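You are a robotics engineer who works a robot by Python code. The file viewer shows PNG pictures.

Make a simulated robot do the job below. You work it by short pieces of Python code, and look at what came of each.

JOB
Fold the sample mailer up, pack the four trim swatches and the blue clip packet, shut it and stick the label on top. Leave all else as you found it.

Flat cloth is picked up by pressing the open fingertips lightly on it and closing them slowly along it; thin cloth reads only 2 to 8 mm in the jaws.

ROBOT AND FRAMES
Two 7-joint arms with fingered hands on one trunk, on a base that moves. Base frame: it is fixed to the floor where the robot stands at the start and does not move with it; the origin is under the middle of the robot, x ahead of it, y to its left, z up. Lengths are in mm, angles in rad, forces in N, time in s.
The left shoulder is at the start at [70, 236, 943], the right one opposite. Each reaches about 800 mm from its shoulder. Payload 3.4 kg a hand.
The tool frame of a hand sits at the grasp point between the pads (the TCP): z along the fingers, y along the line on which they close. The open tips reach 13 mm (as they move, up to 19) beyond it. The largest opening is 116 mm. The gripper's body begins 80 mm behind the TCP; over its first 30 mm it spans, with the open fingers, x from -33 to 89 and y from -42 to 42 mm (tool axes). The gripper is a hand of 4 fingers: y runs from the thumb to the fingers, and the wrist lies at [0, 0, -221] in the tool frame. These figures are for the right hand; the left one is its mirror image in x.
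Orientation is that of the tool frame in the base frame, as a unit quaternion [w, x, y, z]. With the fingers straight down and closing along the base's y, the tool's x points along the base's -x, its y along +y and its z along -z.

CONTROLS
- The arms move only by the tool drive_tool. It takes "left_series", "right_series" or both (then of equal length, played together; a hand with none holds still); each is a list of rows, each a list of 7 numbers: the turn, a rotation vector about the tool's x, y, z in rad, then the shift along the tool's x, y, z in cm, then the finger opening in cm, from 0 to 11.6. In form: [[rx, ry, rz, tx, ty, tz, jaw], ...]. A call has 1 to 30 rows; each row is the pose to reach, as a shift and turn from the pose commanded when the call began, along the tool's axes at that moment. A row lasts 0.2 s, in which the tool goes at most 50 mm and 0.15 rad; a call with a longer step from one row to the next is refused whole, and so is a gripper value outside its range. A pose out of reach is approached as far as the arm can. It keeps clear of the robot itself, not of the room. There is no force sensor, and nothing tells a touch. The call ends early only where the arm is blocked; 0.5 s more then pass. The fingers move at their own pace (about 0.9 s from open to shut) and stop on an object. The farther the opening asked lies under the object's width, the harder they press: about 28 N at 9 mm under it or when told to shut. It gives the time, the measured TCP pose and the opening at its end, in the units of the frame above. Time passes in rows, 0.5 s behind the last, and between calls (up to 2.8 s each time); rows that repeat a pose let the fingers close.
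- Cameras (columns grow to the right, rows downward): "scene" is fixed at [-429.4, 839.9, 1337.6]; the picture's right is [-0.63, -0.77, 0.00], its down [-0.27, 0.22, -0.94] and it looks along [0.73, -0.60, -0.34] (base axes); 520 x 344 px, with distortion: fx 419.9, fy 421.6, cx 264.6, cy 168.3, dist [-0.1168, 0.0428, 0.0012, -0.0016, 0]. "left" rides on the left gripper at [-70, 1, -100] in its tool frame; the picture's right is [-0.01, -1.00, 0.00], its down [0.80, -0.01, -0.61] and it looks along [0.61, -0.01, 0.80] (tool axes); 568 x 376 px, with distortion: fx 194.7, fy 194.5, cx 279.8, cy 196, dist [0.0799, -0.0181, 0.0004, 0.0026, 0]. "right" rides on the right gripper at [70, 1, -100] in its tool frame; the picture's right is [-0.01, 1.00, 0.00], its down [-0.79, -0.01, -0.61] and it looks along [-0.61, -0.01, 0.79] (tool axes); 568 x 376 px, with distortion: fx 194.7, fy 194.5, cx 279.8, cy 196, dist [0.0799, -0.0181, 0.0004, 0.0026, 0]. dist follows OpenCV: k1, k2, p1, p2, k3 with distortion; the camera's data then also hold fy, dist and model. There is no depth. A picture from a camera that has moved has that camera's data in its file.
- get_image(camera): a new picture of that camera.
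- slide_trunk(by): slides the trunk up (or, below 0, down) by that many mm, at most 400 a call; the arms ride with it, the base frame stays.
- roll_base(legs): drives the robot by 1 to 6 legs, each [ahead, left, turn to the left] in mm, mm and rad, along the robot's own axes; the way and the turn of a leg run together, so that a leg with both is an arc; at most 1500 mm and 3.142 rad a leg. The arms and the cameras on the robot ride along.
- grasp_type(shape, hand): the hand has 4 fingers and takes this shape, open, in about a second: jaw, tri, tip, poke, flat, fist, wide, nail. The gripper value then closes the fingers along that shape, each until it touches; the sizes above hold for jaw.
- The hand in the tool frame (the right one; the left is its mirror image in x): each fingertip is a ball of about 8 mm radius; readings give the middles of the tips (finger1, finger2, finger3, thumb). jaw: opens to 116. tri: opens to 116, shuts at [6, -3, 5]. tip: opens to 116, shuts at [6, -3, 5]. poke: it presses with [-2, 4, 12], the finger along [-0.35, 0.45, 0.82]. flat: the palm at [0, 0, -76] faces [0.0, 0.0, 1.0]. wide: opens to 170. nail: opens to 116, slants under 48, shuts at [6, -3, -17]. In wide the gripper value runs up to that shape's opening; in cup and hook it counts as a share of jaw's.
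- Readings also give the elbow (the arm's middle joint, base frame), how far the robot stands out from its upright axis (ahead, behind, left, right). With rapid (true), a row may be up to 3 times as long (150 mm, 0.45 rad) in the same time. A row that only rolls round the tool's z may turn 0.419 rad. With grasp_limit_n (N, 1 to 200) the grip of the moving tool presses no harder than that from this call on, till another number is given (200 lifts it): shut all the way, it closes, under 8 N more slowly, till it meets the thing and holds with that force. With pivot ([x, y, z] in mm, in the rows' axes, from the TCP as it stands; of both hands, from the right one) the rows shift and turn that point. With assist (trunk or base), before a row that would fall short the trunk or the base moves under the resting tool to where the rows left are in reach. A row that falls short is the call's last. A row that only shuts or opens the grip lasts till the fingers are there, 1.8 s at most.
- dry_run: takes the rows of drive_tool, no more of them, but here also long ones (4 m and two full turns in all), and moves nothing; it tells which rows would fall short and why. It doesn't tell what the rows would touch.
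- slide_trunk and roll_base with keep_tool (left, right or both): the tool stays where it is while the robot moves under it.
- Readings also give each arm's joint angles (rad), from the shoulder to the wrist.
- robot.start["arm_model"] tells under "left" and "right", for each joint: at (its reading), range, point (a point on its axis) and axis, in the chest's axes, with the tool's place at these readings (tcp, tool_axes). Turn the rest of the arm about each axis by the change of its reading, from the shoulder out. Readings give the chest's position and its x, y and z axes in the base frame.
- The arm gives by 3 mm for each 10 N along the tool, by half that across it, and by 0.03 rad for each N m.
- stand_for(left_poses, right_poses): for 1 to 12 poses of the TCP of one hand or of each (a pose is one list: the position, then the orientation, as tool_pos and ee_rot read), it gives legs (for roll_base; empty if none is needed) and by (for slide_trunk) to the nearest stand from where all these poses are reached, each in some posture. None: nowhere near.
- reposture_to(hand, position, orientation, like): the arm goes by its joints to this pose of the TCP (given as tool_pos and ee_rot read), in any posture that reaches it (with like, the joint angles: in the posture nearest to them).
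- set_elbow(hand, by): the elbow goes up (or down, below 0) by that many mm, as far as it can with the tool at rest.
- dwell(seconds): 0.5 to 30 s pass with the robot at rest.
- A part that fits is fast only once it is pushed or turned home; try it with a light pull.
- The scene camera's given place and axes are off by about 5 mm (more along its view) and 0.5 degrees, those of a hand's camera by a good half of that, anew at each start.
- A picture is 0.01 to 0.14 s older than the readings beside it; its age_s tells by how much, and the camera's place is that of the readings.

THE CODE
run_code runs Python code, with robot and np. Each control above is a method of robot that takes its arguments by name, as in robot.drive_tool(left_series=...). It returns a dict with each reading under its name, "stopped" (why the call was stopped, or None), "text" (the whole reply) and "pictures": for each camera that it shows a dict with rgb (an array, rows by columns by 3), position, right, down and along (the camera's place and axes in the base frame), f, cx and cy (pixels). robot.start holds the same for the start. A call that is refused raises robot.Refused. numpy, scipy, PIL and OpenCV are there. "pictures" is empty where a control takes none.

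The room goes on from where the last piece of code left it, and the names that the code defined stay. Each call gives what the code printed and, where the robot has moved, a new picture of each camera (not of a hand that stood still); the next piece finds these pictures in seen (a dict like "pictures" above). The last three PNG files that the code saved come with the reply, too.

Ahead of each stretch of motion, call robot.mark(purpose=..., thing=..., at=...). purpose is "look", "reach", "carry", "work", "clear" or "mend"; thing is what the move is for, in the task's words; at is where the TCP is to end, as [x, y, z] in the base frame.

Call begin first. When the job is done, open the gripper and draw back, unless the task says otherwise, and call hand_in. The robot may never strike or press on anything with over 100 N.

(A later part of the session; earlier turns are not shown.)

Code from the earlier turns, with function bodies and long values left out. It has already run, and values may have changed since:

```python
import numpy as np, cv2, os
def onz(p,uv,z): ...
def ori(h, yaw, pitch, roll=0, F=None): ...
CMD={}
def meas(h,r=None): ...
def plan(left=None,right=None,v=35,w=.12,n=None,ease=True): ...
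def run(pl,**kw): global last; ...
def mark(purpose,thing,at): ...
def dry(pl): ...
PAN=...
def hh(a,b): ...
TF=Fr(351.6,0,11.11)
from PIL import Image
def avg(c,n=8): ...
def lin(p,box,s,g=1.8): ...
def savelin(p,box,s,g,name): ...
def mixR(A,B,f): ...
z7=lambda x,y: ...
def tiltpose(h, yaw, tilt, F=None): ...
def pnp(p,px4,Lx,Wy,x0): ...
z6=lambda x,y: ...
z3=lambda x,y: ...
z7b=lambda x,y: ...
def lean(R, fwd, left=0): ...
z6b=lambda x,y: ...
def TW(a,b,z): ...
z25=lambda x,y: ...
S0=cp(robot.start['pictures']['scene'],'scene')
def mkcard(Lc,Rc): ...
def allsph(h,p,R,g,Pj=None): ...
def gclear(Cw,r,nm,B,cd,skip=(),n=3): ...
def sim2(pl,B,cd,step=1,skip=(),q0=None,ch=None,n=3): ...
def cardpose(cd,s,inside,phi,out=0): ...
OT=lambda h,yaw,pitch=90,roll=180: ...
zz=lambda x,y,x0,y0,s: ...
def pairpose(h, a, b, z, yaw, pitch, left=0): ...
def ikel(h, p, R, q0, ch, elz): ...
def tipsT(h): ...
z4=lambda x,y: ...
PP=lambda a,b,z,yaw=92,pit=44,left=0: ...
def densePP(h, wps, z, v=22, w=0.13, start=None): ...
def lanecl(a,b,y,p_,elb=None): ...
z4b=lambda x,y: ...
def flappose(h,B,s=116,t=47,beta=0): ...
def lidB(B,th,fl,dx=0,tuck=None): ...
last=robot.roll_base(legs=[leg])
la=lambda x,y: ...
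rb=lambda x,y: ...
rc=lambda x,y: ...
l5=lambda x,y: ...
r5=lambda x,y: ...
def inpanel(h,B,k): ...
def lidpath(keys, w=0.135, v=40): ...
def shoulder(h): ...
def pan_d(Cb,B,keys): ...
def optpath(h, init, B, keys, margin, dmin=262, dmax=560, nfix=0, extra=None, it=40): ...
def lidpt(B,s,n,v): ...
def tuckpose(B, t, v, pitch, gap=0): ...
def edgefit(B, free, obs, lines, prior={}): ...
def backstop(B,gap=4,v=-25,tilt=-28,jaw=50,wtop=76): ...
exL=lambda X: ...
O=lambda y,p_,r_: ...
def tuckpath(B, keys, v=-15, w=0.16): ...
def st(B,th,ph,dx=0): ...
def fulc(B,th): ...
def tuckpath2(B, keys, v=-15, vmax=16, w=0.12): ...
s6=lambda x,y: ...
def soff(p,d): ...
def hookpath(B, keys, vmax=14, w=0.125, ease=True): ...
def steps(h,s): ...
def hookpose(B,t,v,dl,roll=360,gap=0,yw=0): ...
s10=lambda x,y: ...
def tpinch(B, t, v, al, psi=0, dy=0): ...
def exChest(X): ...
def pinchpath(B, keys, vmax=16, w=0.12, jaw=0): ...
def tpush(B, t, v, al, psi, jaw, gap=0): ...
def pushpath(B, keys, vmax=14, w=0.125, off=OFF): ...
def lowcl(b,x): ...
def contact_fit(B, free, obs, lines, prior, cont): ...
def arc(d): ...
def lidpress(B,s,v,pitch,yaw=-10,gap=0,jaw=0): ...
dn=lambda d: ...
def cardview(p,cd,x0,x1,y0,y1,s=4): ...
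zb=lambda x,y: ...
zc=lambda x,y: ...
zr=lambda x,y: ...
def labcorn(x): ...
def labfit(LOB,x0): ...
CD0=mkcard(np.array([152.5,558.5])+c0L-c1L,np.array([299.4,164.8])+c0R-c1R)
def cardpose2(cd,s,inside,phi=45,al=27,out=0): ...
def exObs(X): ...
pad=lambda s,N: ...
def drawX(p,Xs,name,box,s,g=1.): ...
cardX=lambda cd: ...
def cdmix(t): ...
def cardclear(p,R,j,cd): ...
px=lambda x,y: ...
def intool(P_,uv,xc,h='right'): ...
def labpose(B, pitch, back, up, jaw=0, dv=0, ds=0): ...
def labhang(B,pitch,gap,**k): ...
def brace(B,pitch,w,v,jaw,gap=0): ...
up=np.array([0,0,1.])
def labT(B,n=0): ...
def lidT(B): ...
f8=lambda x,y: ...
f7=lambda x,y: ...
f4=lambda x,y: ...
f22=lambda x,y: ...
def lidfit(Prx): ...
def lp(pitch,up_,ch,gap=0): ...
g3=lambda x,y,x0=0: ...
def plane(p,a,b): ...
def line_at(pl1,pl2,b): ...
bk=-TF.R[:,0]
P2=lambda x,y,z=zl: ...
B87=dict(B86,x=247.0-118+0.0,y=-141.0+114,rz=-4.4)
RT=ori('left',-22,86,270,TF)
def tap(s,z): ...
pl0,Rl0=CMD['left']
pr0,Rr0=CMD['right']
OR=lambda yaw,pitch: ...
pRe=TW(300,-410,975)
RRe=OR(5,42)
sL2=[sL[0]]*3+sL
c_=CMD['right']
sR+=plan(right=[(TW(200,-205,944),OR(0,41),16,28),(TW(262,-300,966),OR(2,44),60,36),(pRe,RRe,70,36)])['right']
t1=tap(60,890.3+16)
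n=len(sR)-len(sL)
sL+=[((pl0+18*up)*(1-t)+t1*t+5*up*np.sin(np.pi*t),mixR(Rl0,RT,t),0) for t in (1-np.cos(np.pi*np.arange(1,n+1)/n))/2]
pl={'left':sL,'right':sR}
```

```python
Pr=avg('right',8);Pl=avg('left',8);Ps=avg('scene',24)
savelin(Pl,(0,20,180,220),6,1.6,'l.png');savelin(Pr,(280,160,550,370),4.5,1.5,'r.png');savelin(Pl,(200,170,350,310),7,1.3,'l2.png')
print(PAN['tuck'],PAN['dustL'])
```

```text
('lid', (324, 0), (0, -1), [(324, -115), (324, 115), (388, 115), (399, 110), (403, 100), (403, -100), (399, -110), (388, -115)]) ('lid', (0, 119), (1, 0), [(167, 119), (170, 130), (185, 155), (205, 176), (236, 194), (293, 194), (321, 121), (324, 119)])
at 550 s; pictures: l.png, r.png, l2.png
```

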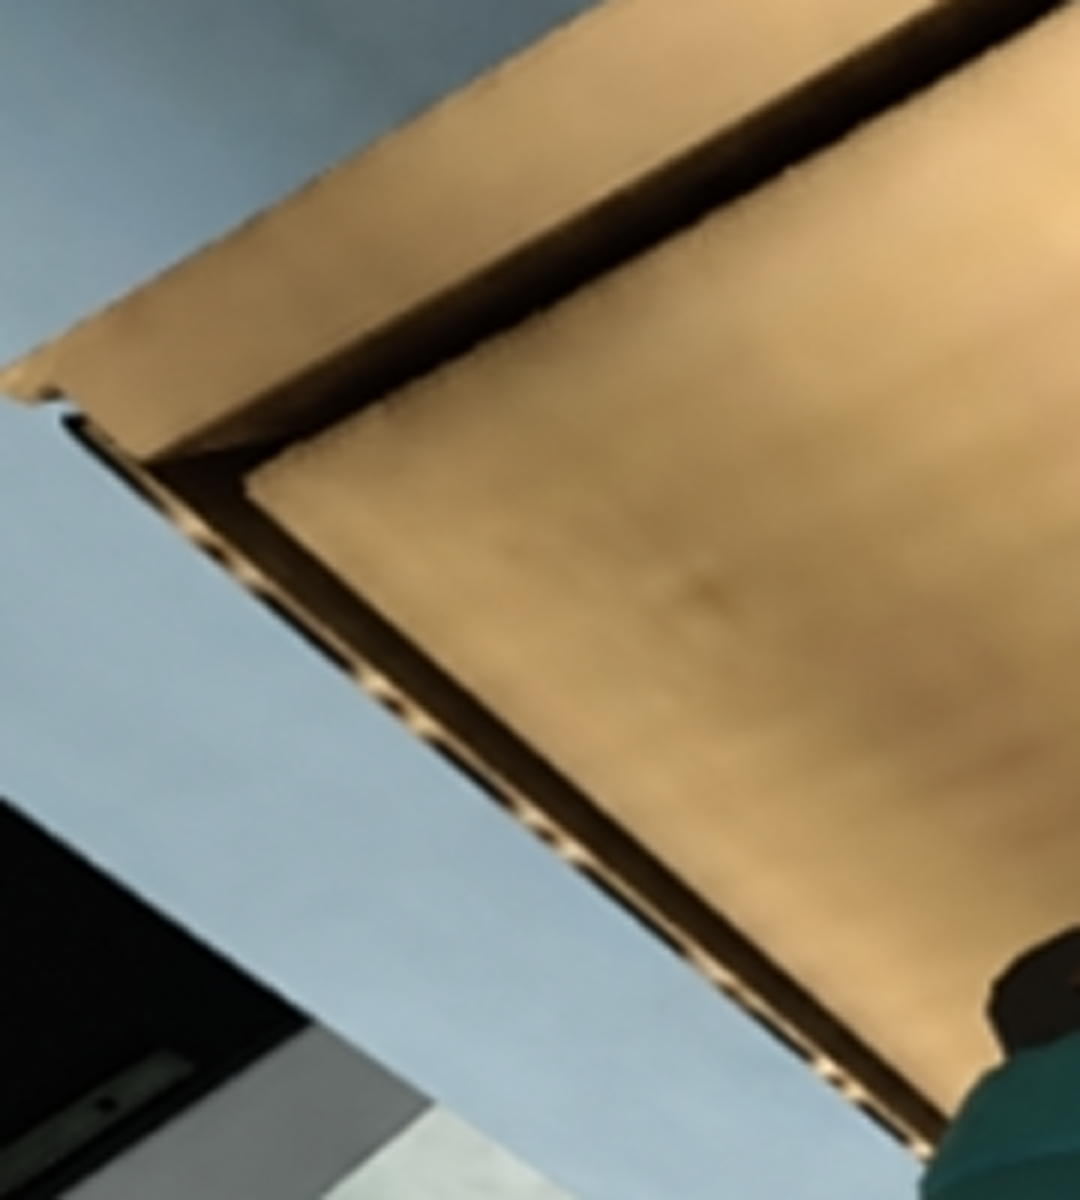

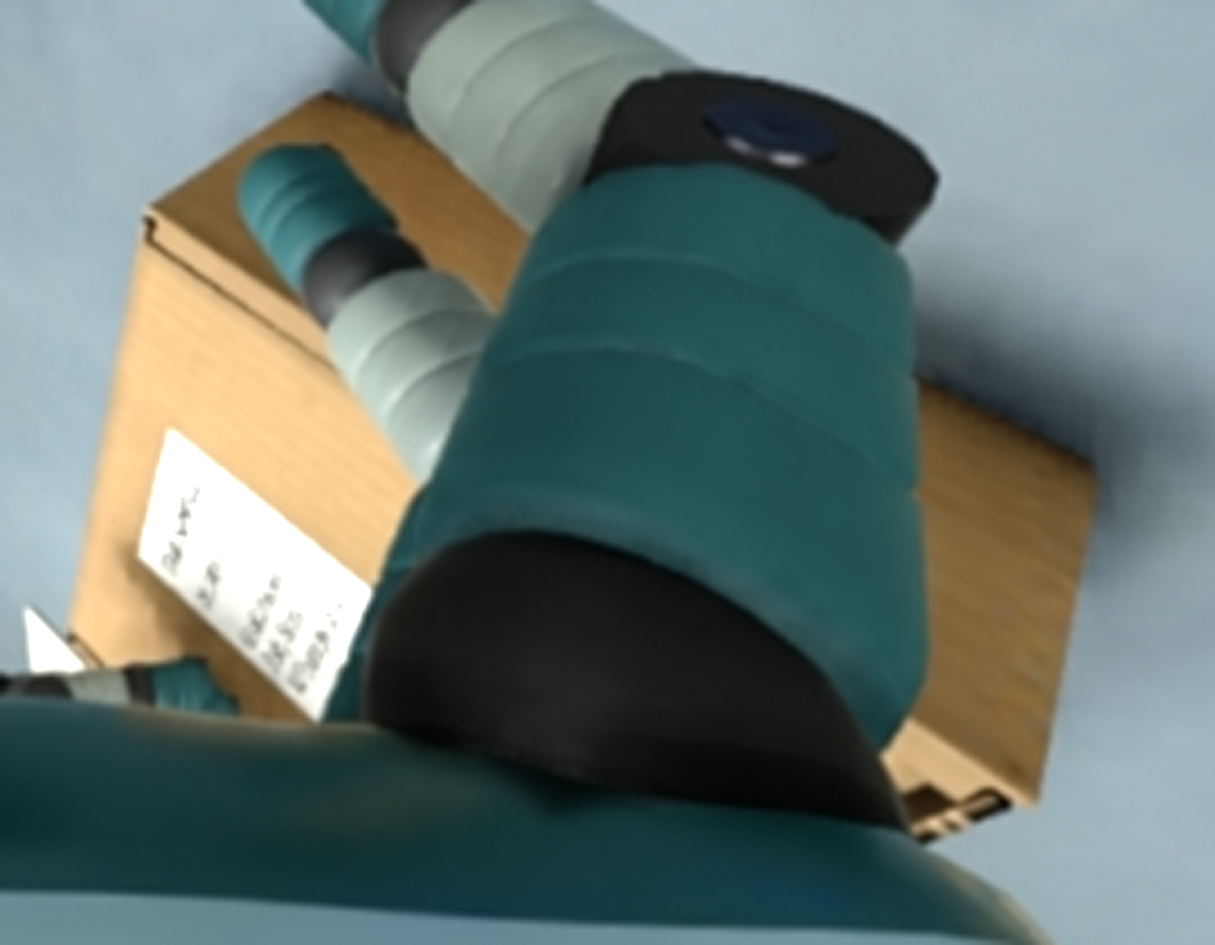

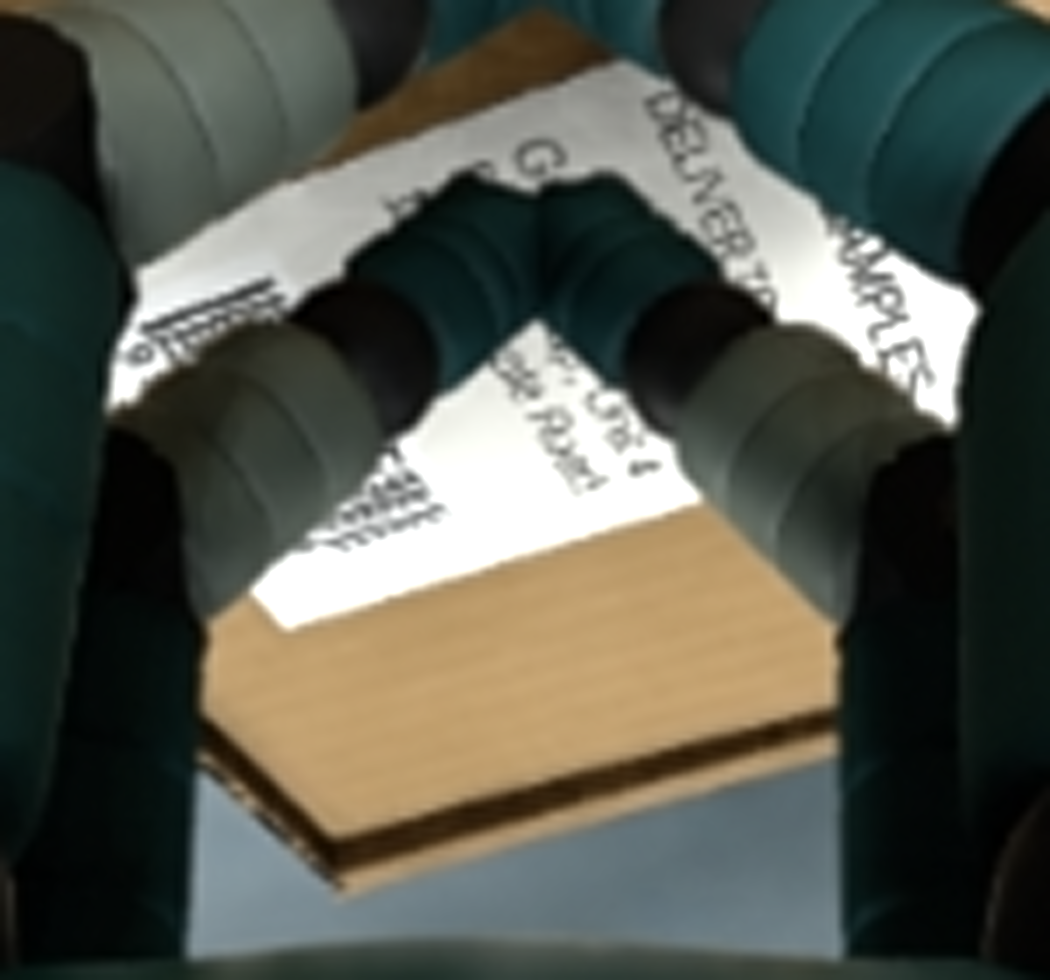

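```python
g6=lambda x,y:np.array([(x+.5)/6-.5,20+(y+.5)/6-.5]);g7=lambda x,y:np.array([200+(x+.5)/7-.5,170+(y+.5)/7-.5]);g45=lambda x,y:np.array([280+(x+.5)/4.5-.5,160+(y+.5)/4.5-.5])
Q=lambda p,uv,z:TF.l(np.ravel(onz(p,uv,z)))[:2]
zr=886
rimIn=np.array([Q(Pl,g6(150,465),zr),Q(Pl,g6(930,1145),zr),Q(Pl,g7(340,872),zr)]);print('front rim inner',rimIn.round(1))
print('outer corners',Q(Pl,g6(0,378),zr).round(1),Q(Pl,g7(345,900),zr).round(1),'R cam',Q(Pr,g45(148,208),zr).round(1),Q(Pr,g45(1035,806),zr).round(1),'bottom',Q(Pr,g45(328,90),802).round(1),Q(Pr,g45(1097,465),802).round(1))
print('back',[Q(Pl,f22(*u),887).round(1) for u in((736,0),(793,385))])
for z in(886,882,879,876,873):
    print(z,'lid corners',Q(Pl,g6(245,485),z).round(1),Q(Pl,g6(945,1118),z).round(1),Q(Pl,g7(335,838),z).round(1),np.linalg.norm(Q(Pl,g6(245,485),z)-Q(Pl,g7(335,838),z)).round(1))
print('label NR',[Q(Pl,g7(288,632),z).round(1) for z in(886,880)],'FR',Q(Pr,g45(170,428),887).round(1),'FL',Q(Pr,g45(138,557),887).round(1))
```

```text
front rim inner [[ 163.3  -70.7]
 [ 164.3 -160.9]
 [ 167.8 -323.8]]
outer corners [159.3 -61.8] [ 163.9 -333.6] R cam [ 331.6 -322.7] [ 163.4 -326.1] bottom [ 330.2 -322.7] [ 164.3 -326.4]
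back [array([329.3, -92. ]), array([ 330.6, -195.3])]
886 lid corners [168.8 -74.6] [ 169.3 -157.9] [ 172.4 -312.5] 237.9
882 lid corners [165.  -74.1] [ 165.5 -159.9] [ 168.7 -319.2] 245.2
879 lid corners [162.2 -73.6] [ 162.7 -161.4] [ 165.9 -324.3] 250.7
876 lid corners [159.4 -73.2] [ 159.9 -162.8] [ 163.2 -329.3] 256.1
873 lid corners [156.5 -72.8] [ 157.  -164.3] [ 160.4 -334.4] 261.6
label NR [array([ 193.6, -254.1]), array([ 189.1, -261.5])] FR [ 307.5 -248.2] FL [ 305.3 -167.6]
at 550 s; pictures: none, as the robot has not moved
```

```python
Le=np.array([Q(Pl,g7(318,165),884.5),Q(Pl,g7(612,62),886)]);Re=np.array([Q(Pl,g7(288,632),883),Q(Pl,g7(698,503),885.5)]);print(Le.round(1),Re.round(1))
cL=np.array([248.8,(Le[:,1].mean()+Re[:,1].mean())/2]);print(cL)
B88=dict(B87,rz=0.6);dd=TF.l(lidpt(B88,82,0,-19))[:2]-cL;B88['x']-=dd[0];B88['y']-=dd[1]
eL=np.array([1,0.015]);er=meas('left')[0]-CMD['left'][0];print(er)
def tap(s,dz): c=cL+eL*(82-s);return TW(c[0],c[1],888.3-5*s/160+7.3+dz)-RT@np.array([0,0,4.2])-er
S_=[60,83,106,127];p0=CMD['left'][0]
sL=[(p0*.6+tap(60,15)*.4+2*up,RT,0),(p0*.1+tap(60,14)*.9,RT,0)]
for s in S_:
    sL+=[(tap(s,11),RT,0),(tap(s,-3.8),RT,0),(tap(s,-3.8),RT,0)]
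    if s!=S_[-1]: sL+=[(tap(s,11),RT,0)]
print(len(sL),steps('left',sL),[hh(a,(*meas('right'),70))[0] for a in sL])
sim2({'left':sL},B88,CD0,3,('label','lid'),n=2)
if dry({'left':sL}):
    mark('work','label: press it down along its length',sL[-1][0])
    run({'left':sL})
    print(tipsT('left'),last['left_fingertips'])
    Pr=avg('right',6);Pl=avg('left',6);Ps=avg('scene',10)
    drawX(Pl,[labT(B88)],'l.png',np.array((0,0,568,376)),2.2,1.2)
    savelin(Ps,(228,125,342,200),10,1.8,'s.png')
```

```text
[[ 238.8 -176. ]
 [ 276.2 -175.6]] [[ 191.3 -257.8]
 [ 261.4 -254. ]]
[ 248.8        -215.83929536]
[ 2.93582083 -1.95807456  2.51023099]
17 (0.0, 27) [162, 136, 131, 131, 131, 131, 130, 128, 128, 130, 122, 122, 122, 122, 117, 117, 117]
l 0 [ 268. -181.  110.] [ 1.59  0.02 -1.63  1.18  1.56 -1.48 -2.36] 0 0.0 d 512.0 elb [105.  91. 344.] [(44.2, 'back', 'tipc-'), (68.6, 'tuck', 'midb+')]
l 3 [ 268. -213.   90.] [ 1.52 -0.11 -1.6   1.02  1.49 -1.47 -2.39] 0 0.0 d 532.0 elb [100.  56. 325.] [(32.9, 'back', 'disc-'), (53.9, 'tuck', 'knub+')]
l 6 [ 245. -213.  104.] [ 1.56 -0.06 -1.61  1.17  1.52 -1.49 -2.29] 0 0.0 d 513.0 elb [103.  69. 335.] [(46.7, 'tuck', 'midb+'), (50.8, 'front', 'midb+')]
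l 9 [ 245. -213.  104.] [ 1.56 -0.06 -1.61  1.17  1.52 -1.49 -2.29] 0 0.0 d 513.0 elb [103.  69. 336.] [(46.7, 'tuck', 'midb+'), (50.8, 'front', 'midb+')]
l 12 [ 222. -214.   88.] [ 1.54 -0.03 -1.64  1.29  1.51 -1.46 -2.2 ] 0 0.0 d 497.0 elb [104.  78. 330.] [(19.6, 'tuck', 'disb+'), (23.4, 'front', 'midb+')]
l 15 [ 201. -214.   88.] [ 1.55 -0.   -1.65  1.39  1.51 -1.45 -2.13] 0 0.0 d 481.0 elb [105.  85. 334.] [(3.3, 'tuck', 'disb+'), (7.7, 'front', 'disb+')]
l 16 [ 201. -214.   88.] [ 1.55 -0.   -1.65  1.39  1.51 -1.45 -2.13] 0 0.0 d 481.0 elb [105.  85. 333.] [(3.3, 'tuck', 'disb+'), (7.7, 'front', 'disb+')]
rows 17 every row is in reach
t 553.3
left F [  83.4 -101.1   94.4] err [ 0.4 -1.2  6.9] rot [-0.    -0.004  0.002] gap 0.1 q [ 1.65 -0.01 -1.72  1.39  1.61 -1.4  -2.12] elb [-14. 200. 352.]
right F [ 185.6 -295.4  165.1] err [ 3.6  0.6 -7.9] rot [-0.007  0.014 -0.003] gap 70.3 q [ 1.68  1.38 -1.76  2.18  0.89 -0.93 -2.18] elb [-210. -509.  339.]
[[ 204.5 -195.7  892.4]
 [ 190.4 -230.2  892.3]
 [ 199.6 -234.7  892.3]
 [ 214.  -200.3  893.3]] [[-19.2, 4.7, 3.7], [18.1, 4.9, 3.7], [18.8, -5.3, 4.5], [-18.5, -5.9, 3.6]]
at 553 s; pictures: scene, left, l.png, s.png
```

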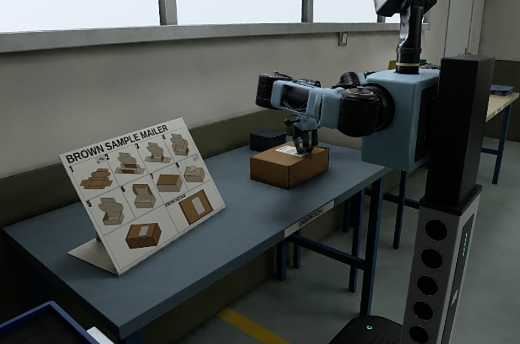

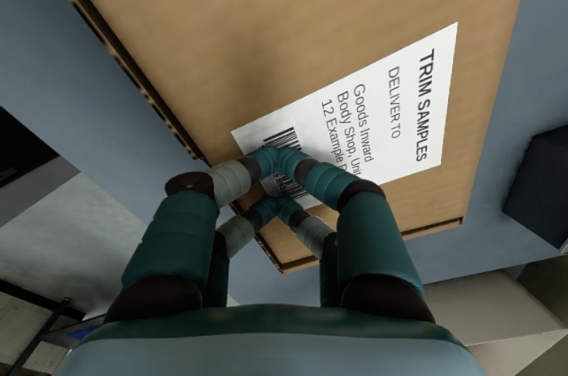

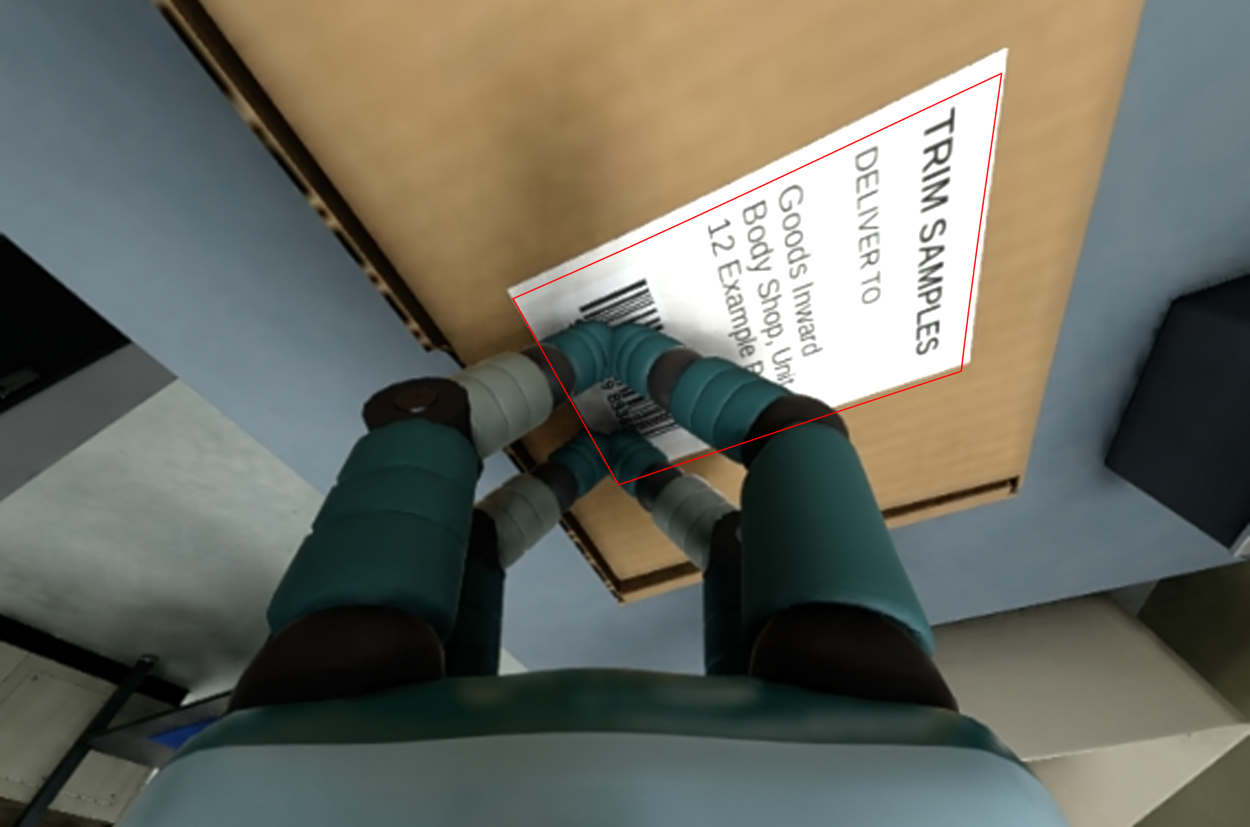

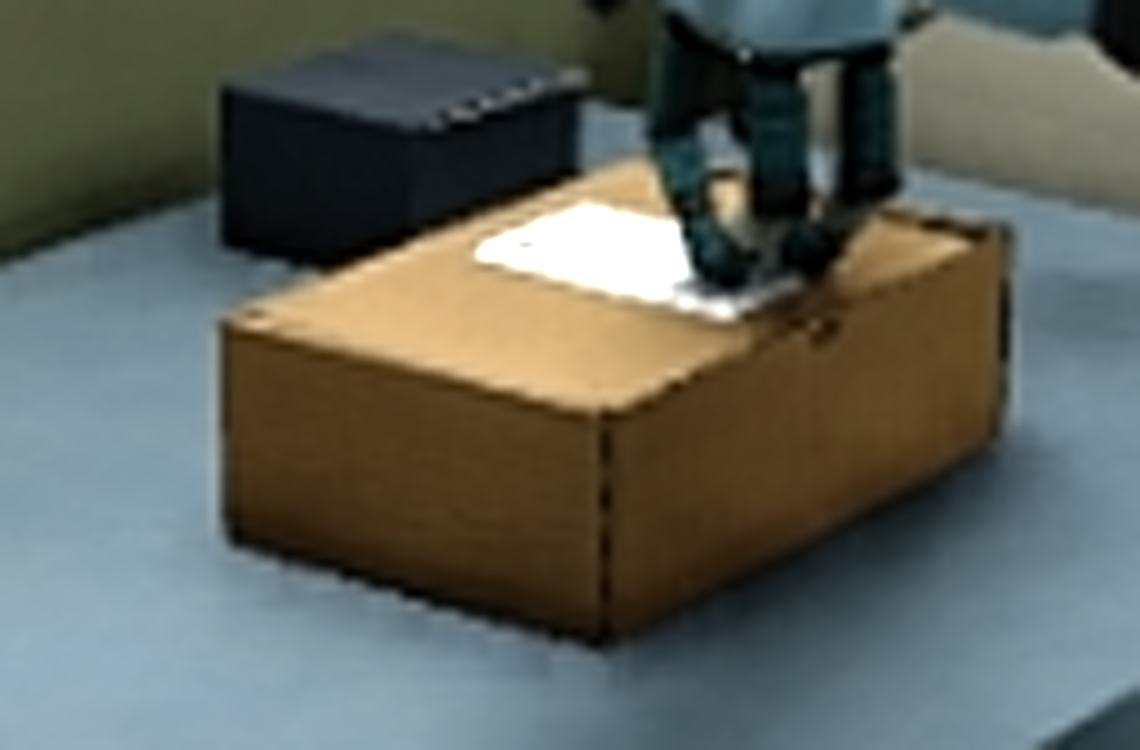

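```python
p0,R0=CMD['left'];pE=TW(190,-10,1010);RE=ori('left',-22,70,270,TF)
s0=[(p0+12*up,R0,0),(p0+32*up,R0,20)]
c_=CMD['left'];CMD['left']=s0[-1][:2];sL=s0+plan(left=[(p0*.7+pE*.3+45*up,mixR(R0,RE,.3),50,35),(pE,RE,70,38)])['left'];CMD['left']=c_
sim2({'left':sL},B88,CD0,1,('label',),n=2)
if dry({'left':sL}):
    mark('clear','shut and labelled mailer',pE)
    run({'left':sL})
    Pr=avg('right',6);Pl=avg('left',8);Ps=avg('scene',24)
    savelin(Pl,(0,0,568,376),2.2,1.2,'l.png');savelin(Ps,(228,120,342,200),10,1.4,'s.png');savelin(Pr,(200,120,568,376),3,1.2,'r.png')
```

```text
l 0 [ 201. -214.  100.] [ 1.61 -0.01 -1.66  1.38  1.57 -1.45 -2.13] 0 0.0 d 482.0 elb [103.  84. 343.] [(2.1, 'lid', 'tipc+'), (10.5, 'tuck', 'tipb+')]
l 1 [ 201. -214.  120.] [ 1.64 -0.01 -1.63  1.38  1.59 -1.49 -2.13] 0 0.0 d 482.0 elb [103.  85. 352.] [(21.4, 'lid', 'tipc+'), (23.1, 'tuck', 'tipb+')]
l 2 [ 200. -203.  131.] [ 1.67  0.04 -1.63  1.45  1.6  -1.49 -2.12] 0 0.0 d 471.0 elb [104.  98. 361.] [(31.2, 'lid', 'tipc+'), (32.9, 'tuck', 'tipc+')]
l 3 [ 199. -180.  152.] [ 1.72  0.14 -1.62  1.57  1.62 -1.48 -2.1 ] 0 0.0 d 449.0 elb [102. 126. 376.] [(51.0, 'lid', 'tipc+'), (52.5, 'tuck', 'tipc+')]
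l 4 [ 198. -154.  168.] [ 1.77  0.25 -1.62  1.69  1.63 -1.47 -2.08] 0 0.0 d 427.0 elb [ 97. 155. 388.] [(66.1, 'lid', 'tipc+'), (67.5, 'tuck', 'tipc+')]
l 5 [ 196. -126.  180.] [ 1.8   0.37 -1.62  1.81  1.62 -1.46 -2.08] 0 0.0 d 402.0 elb [ 89. 187. 396.] [(75.2, 'lid', 'tipc+'), (76.3, 'topL', 'tipc+')]
l 6 [195. -96. 191.] [ 1.83  0.5  -1.61  1.93  1.61 -1.45 -2.08] 0 0.0 d 376.0 elb [ 76. 221. 400.] [(83.5, 'topL', 'tipc+'), (84.7, 'sideL', 'tipc+')]
l 7 [193. -63. 200.] [ 1.85  0.64 -1.6   2.04  1.59 -1.45 -2.1 ] 0 0.0 d 352.0 elb [ 59. 255. 399.] [(92.3, 'topL', 'tipb+'), (92.9, 'sideL', 'tipb+')]
l 8 [191. -28. 206.] [ 1.85  0.79 -1.58  2.14  1.56 -1.44 -2.15] 0 0.0 d 327.0 elb [ 36. 289. 393.] [(102.8, 'topL', 'tipb+'), (102.9, 'sideL', 'tipb+')]
l 9 [190. -10. 208.] [ 1.83  0.87 -1.56  2.19  1.55 -1.44 -2.18] 0 0.0 d 316.0 elb [ 22. 306. 387.] [(110.7, 'sideL', 'tipb+'), (110.7, 'topL', 'tipb+')]
rows 10 every row is in reach
t 555.9
left F [ 74.  103.6 210. ] err [ 2.  -0.4  2. ] rot [-0.003 -0.006 -0.004] gap 68.9 q [ 1.86  0.88 -1.58  2.2   1.55 -1.43 -2.18] elb [-98. 420. 390.]
right F [ 186.1 -295.2  163.2] err [ 4.1  0.8 -9.8] rot [-0.005  0.012 -0.003] gap 70.3 q [ 1.68  1.38 -1.76  2.18  0.88 -0.92 -2.17] elb [-210. -509.  339.]
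at 556 s; pictures: scene, left, l.png, s.png, r.png
```

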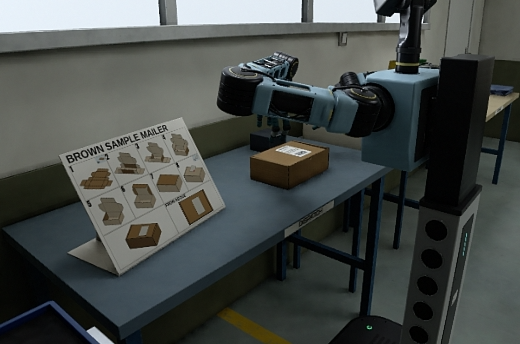

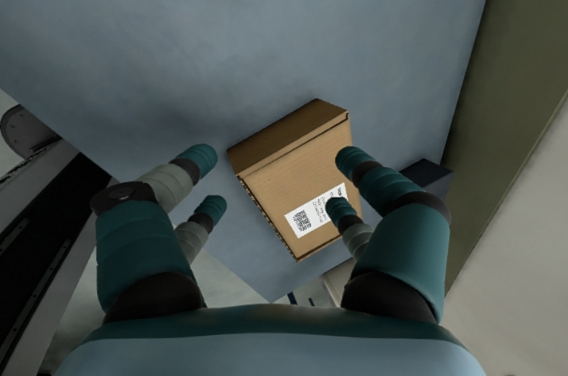

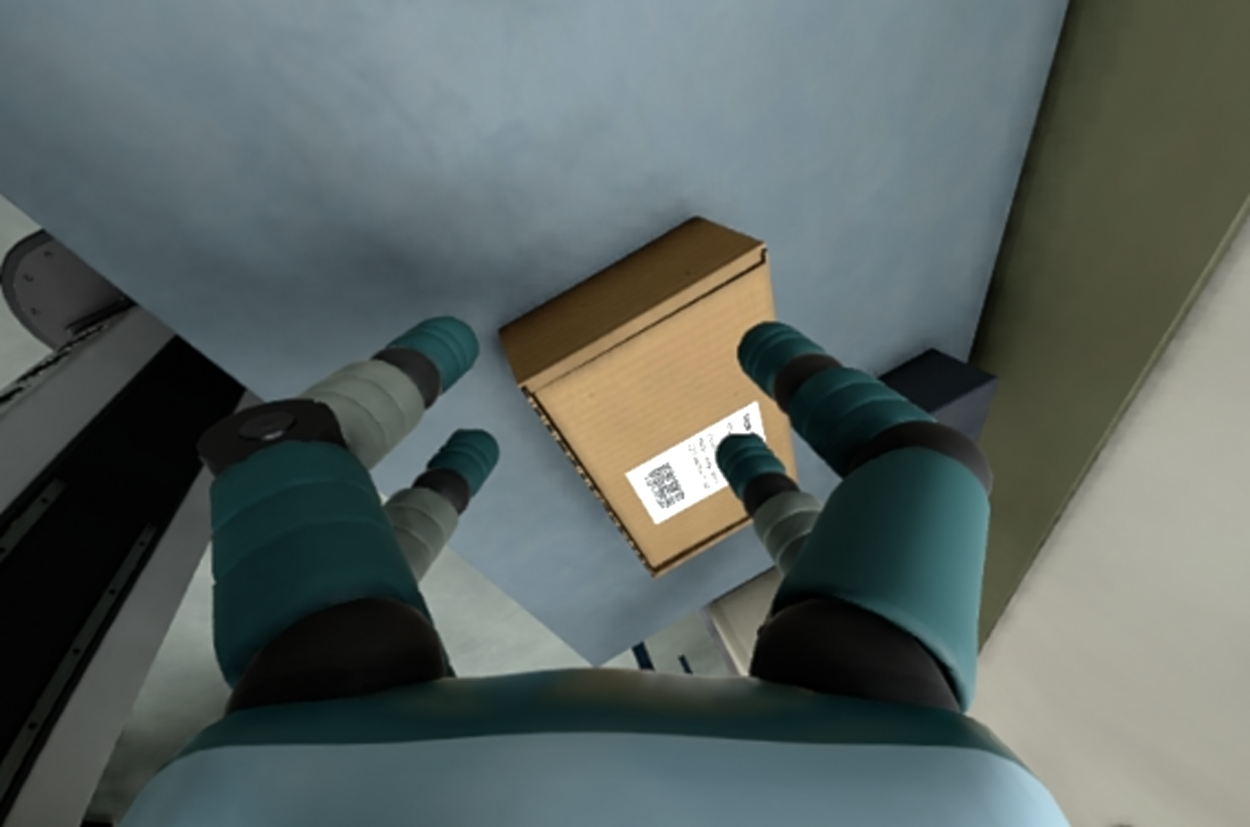

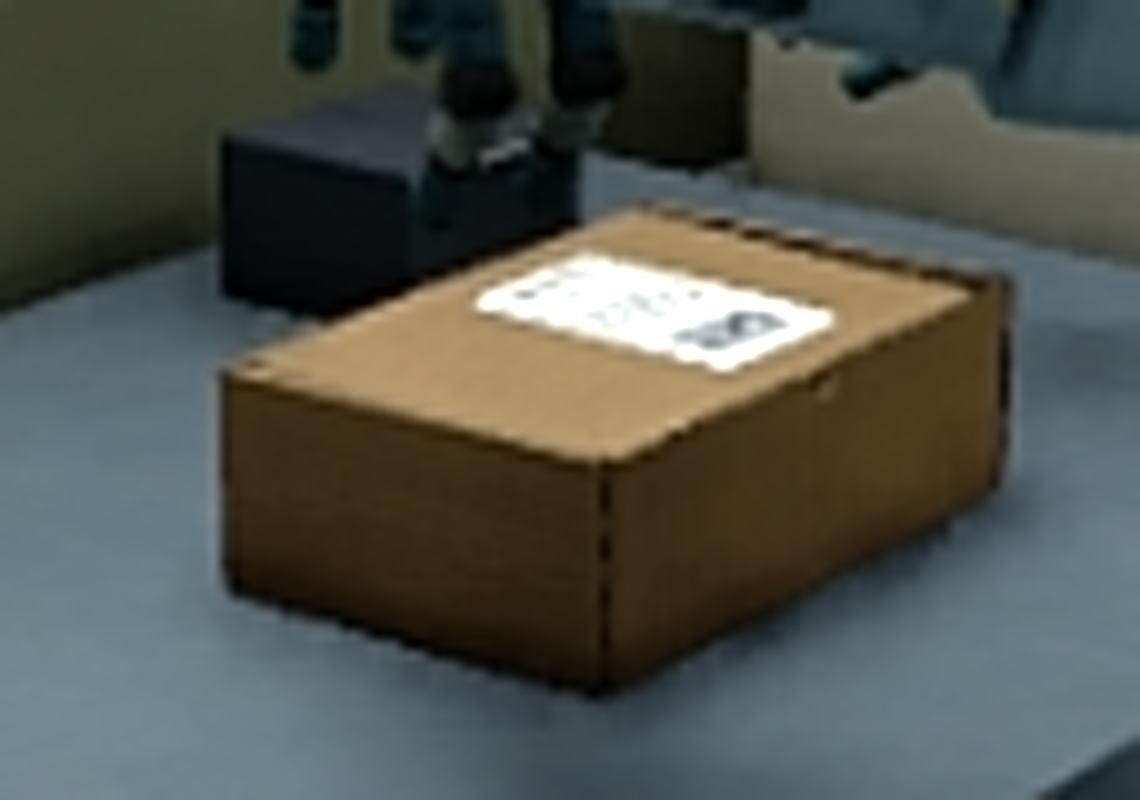

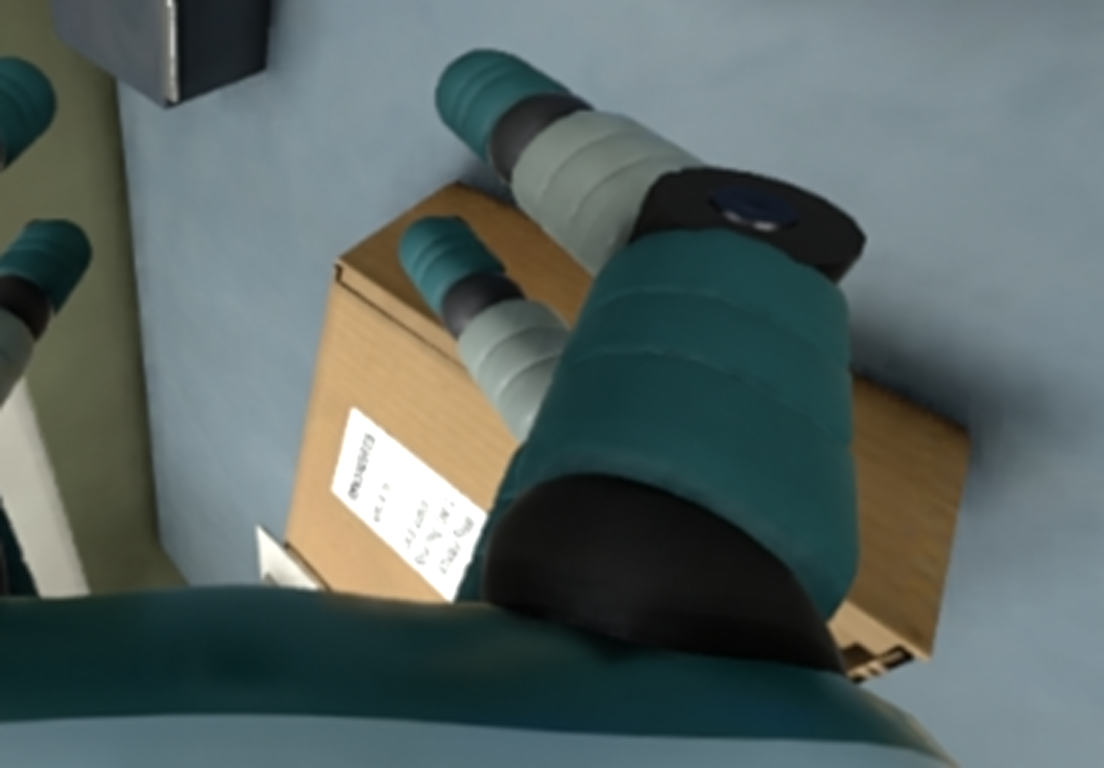

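```python
S0p=S0 if isinstance(S0,dict) else {'rgb':S0}
a=lin(S0p,(0,60,420,344),3,1.3);b=lin(Ps,(0,60,420,344),3,1.3)
Image.fromarray(np.vstack([a,b])).save('cmp.png')
savelin(Pl,(220,90,380,275),6,1.0,'l.png')
for h in('left','right'): print(h,gclear(*allsph(h,*meas(h),70),B88,CD0,('label',),3))
g4=lambda x,y:np.array([40+(x+.5)/4-.5,70+(y+.5)/4-.5])
for uv,u0 in((g4(318,822),(122.2,276.2)),(g4(745,548),(226.1,205.8))): print((np.ravel(onz(Ps,uv,802))-np.ravel(onz(Ps,np.array(u0),802))).round(1))
```

```text
left [(111.8, 'topL', 'tipb+'), (111.9, 'sideL', 'tipb+'), (115.7, 'inL', 'tipb+')]
right [(69.7, 'sideR', 'tipb+'), (70.0, 'topR', 'tipb+'), (75.5, 'inR', 'tipb+')]
[8.4 3.9 0. ]
[-4.5  3.9  0. ]
at 556 s; pictures: cmp.png, l.png
```

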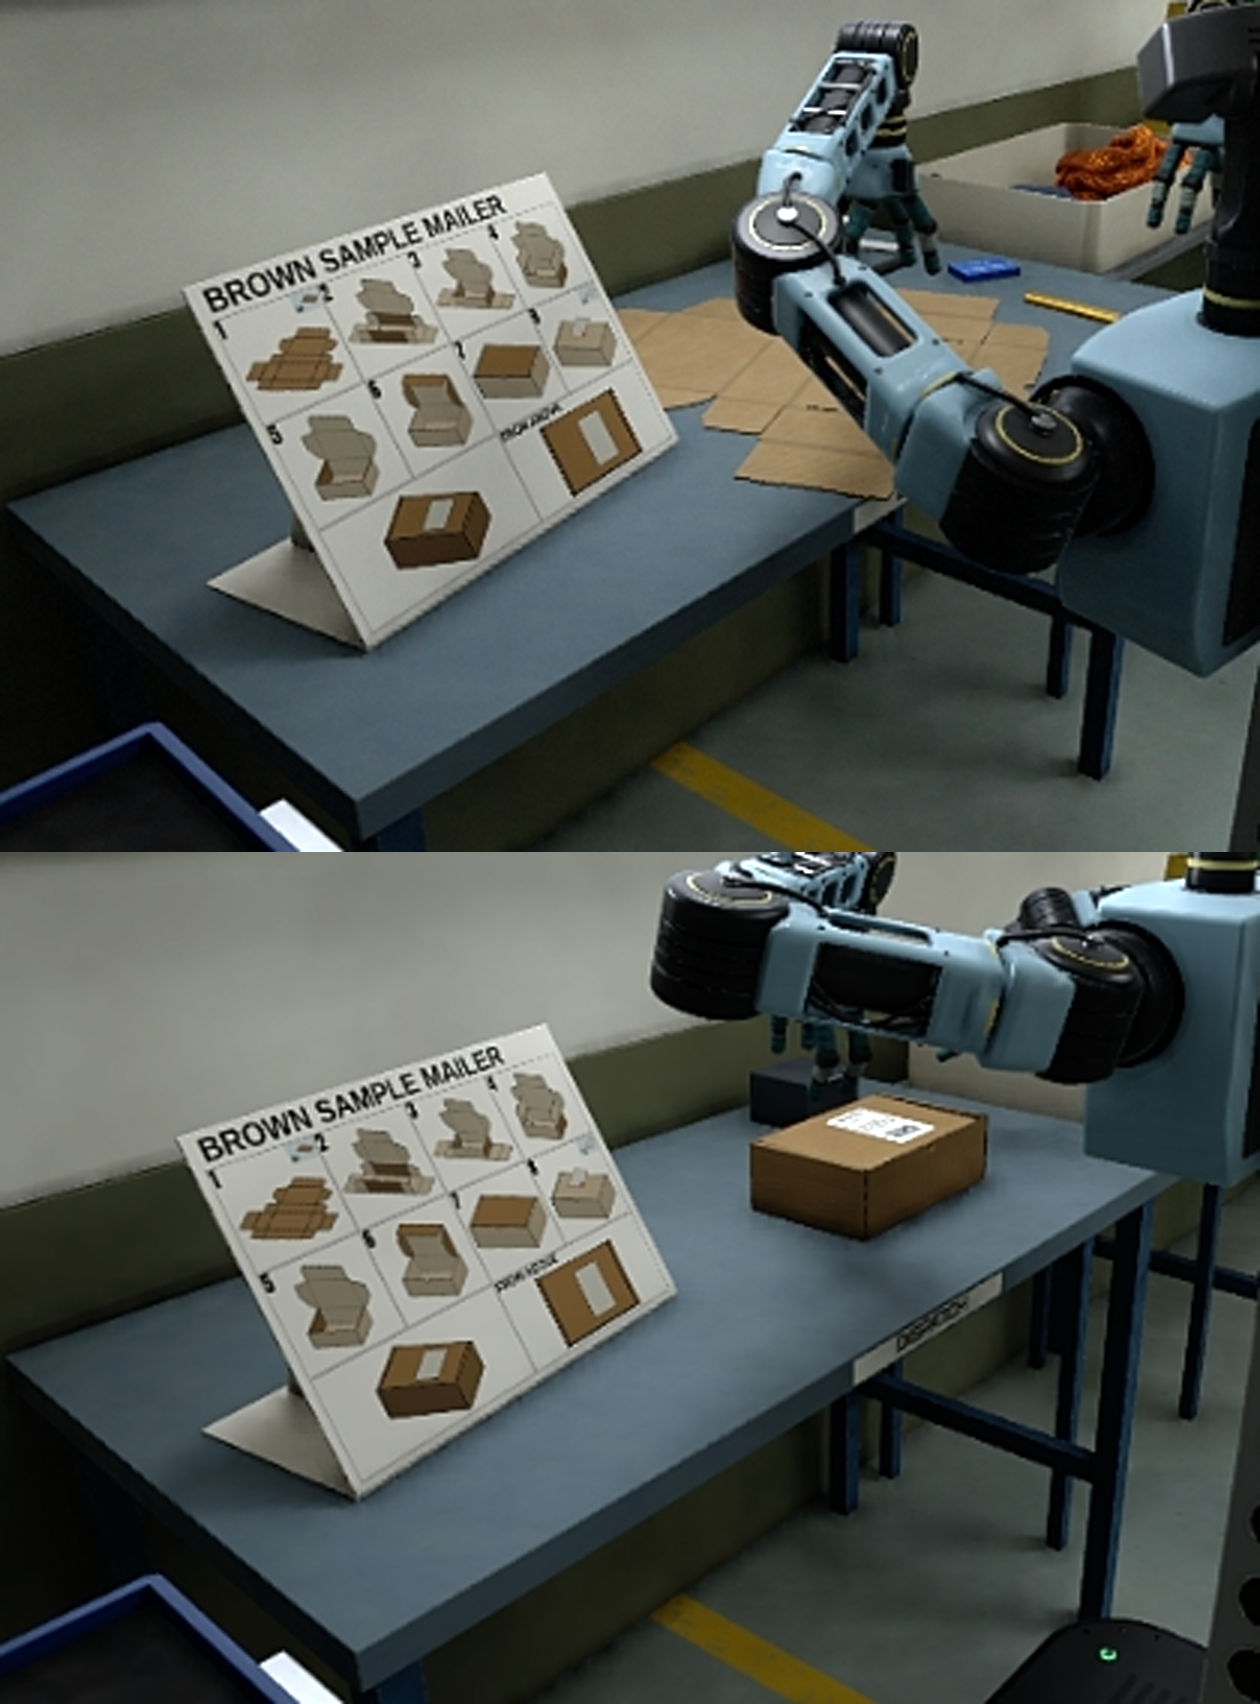

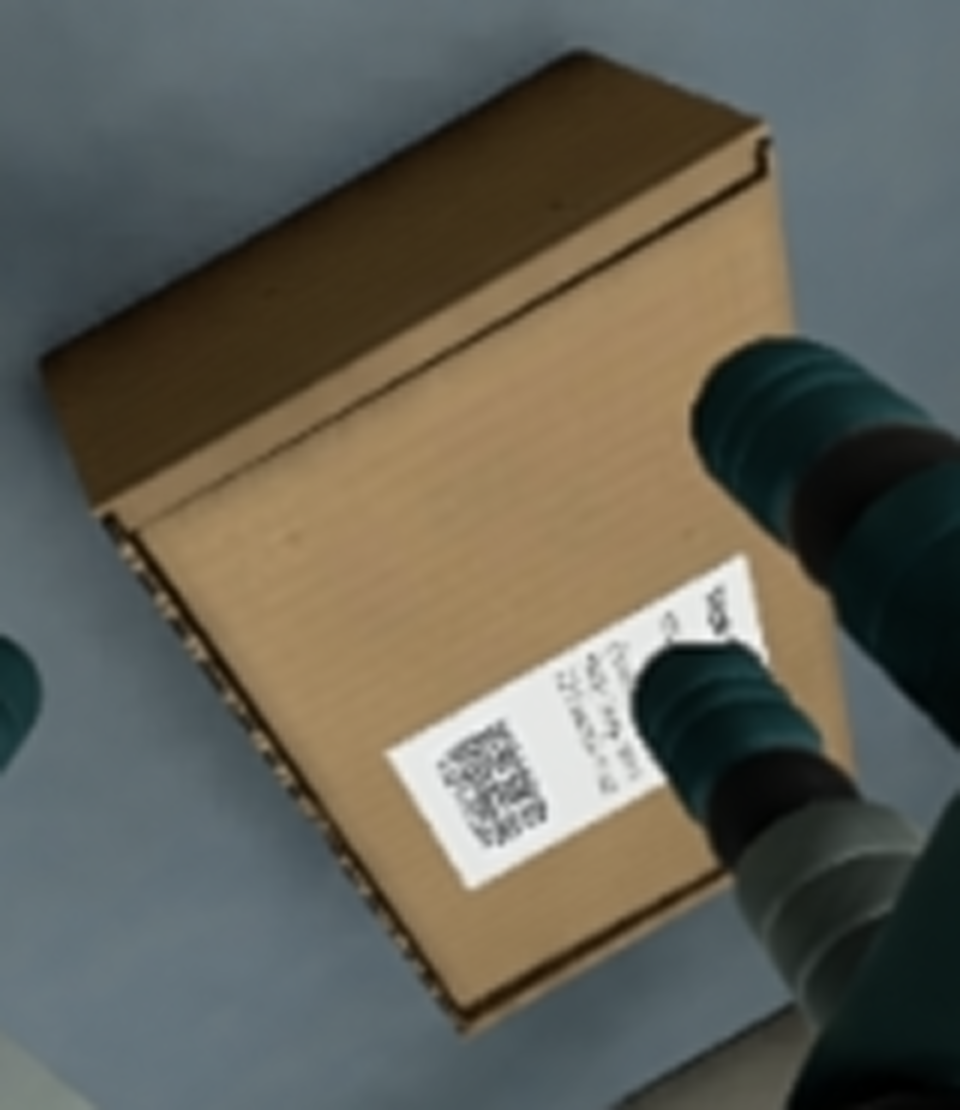

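Request:
hand_in()

```text
Handed in.
```

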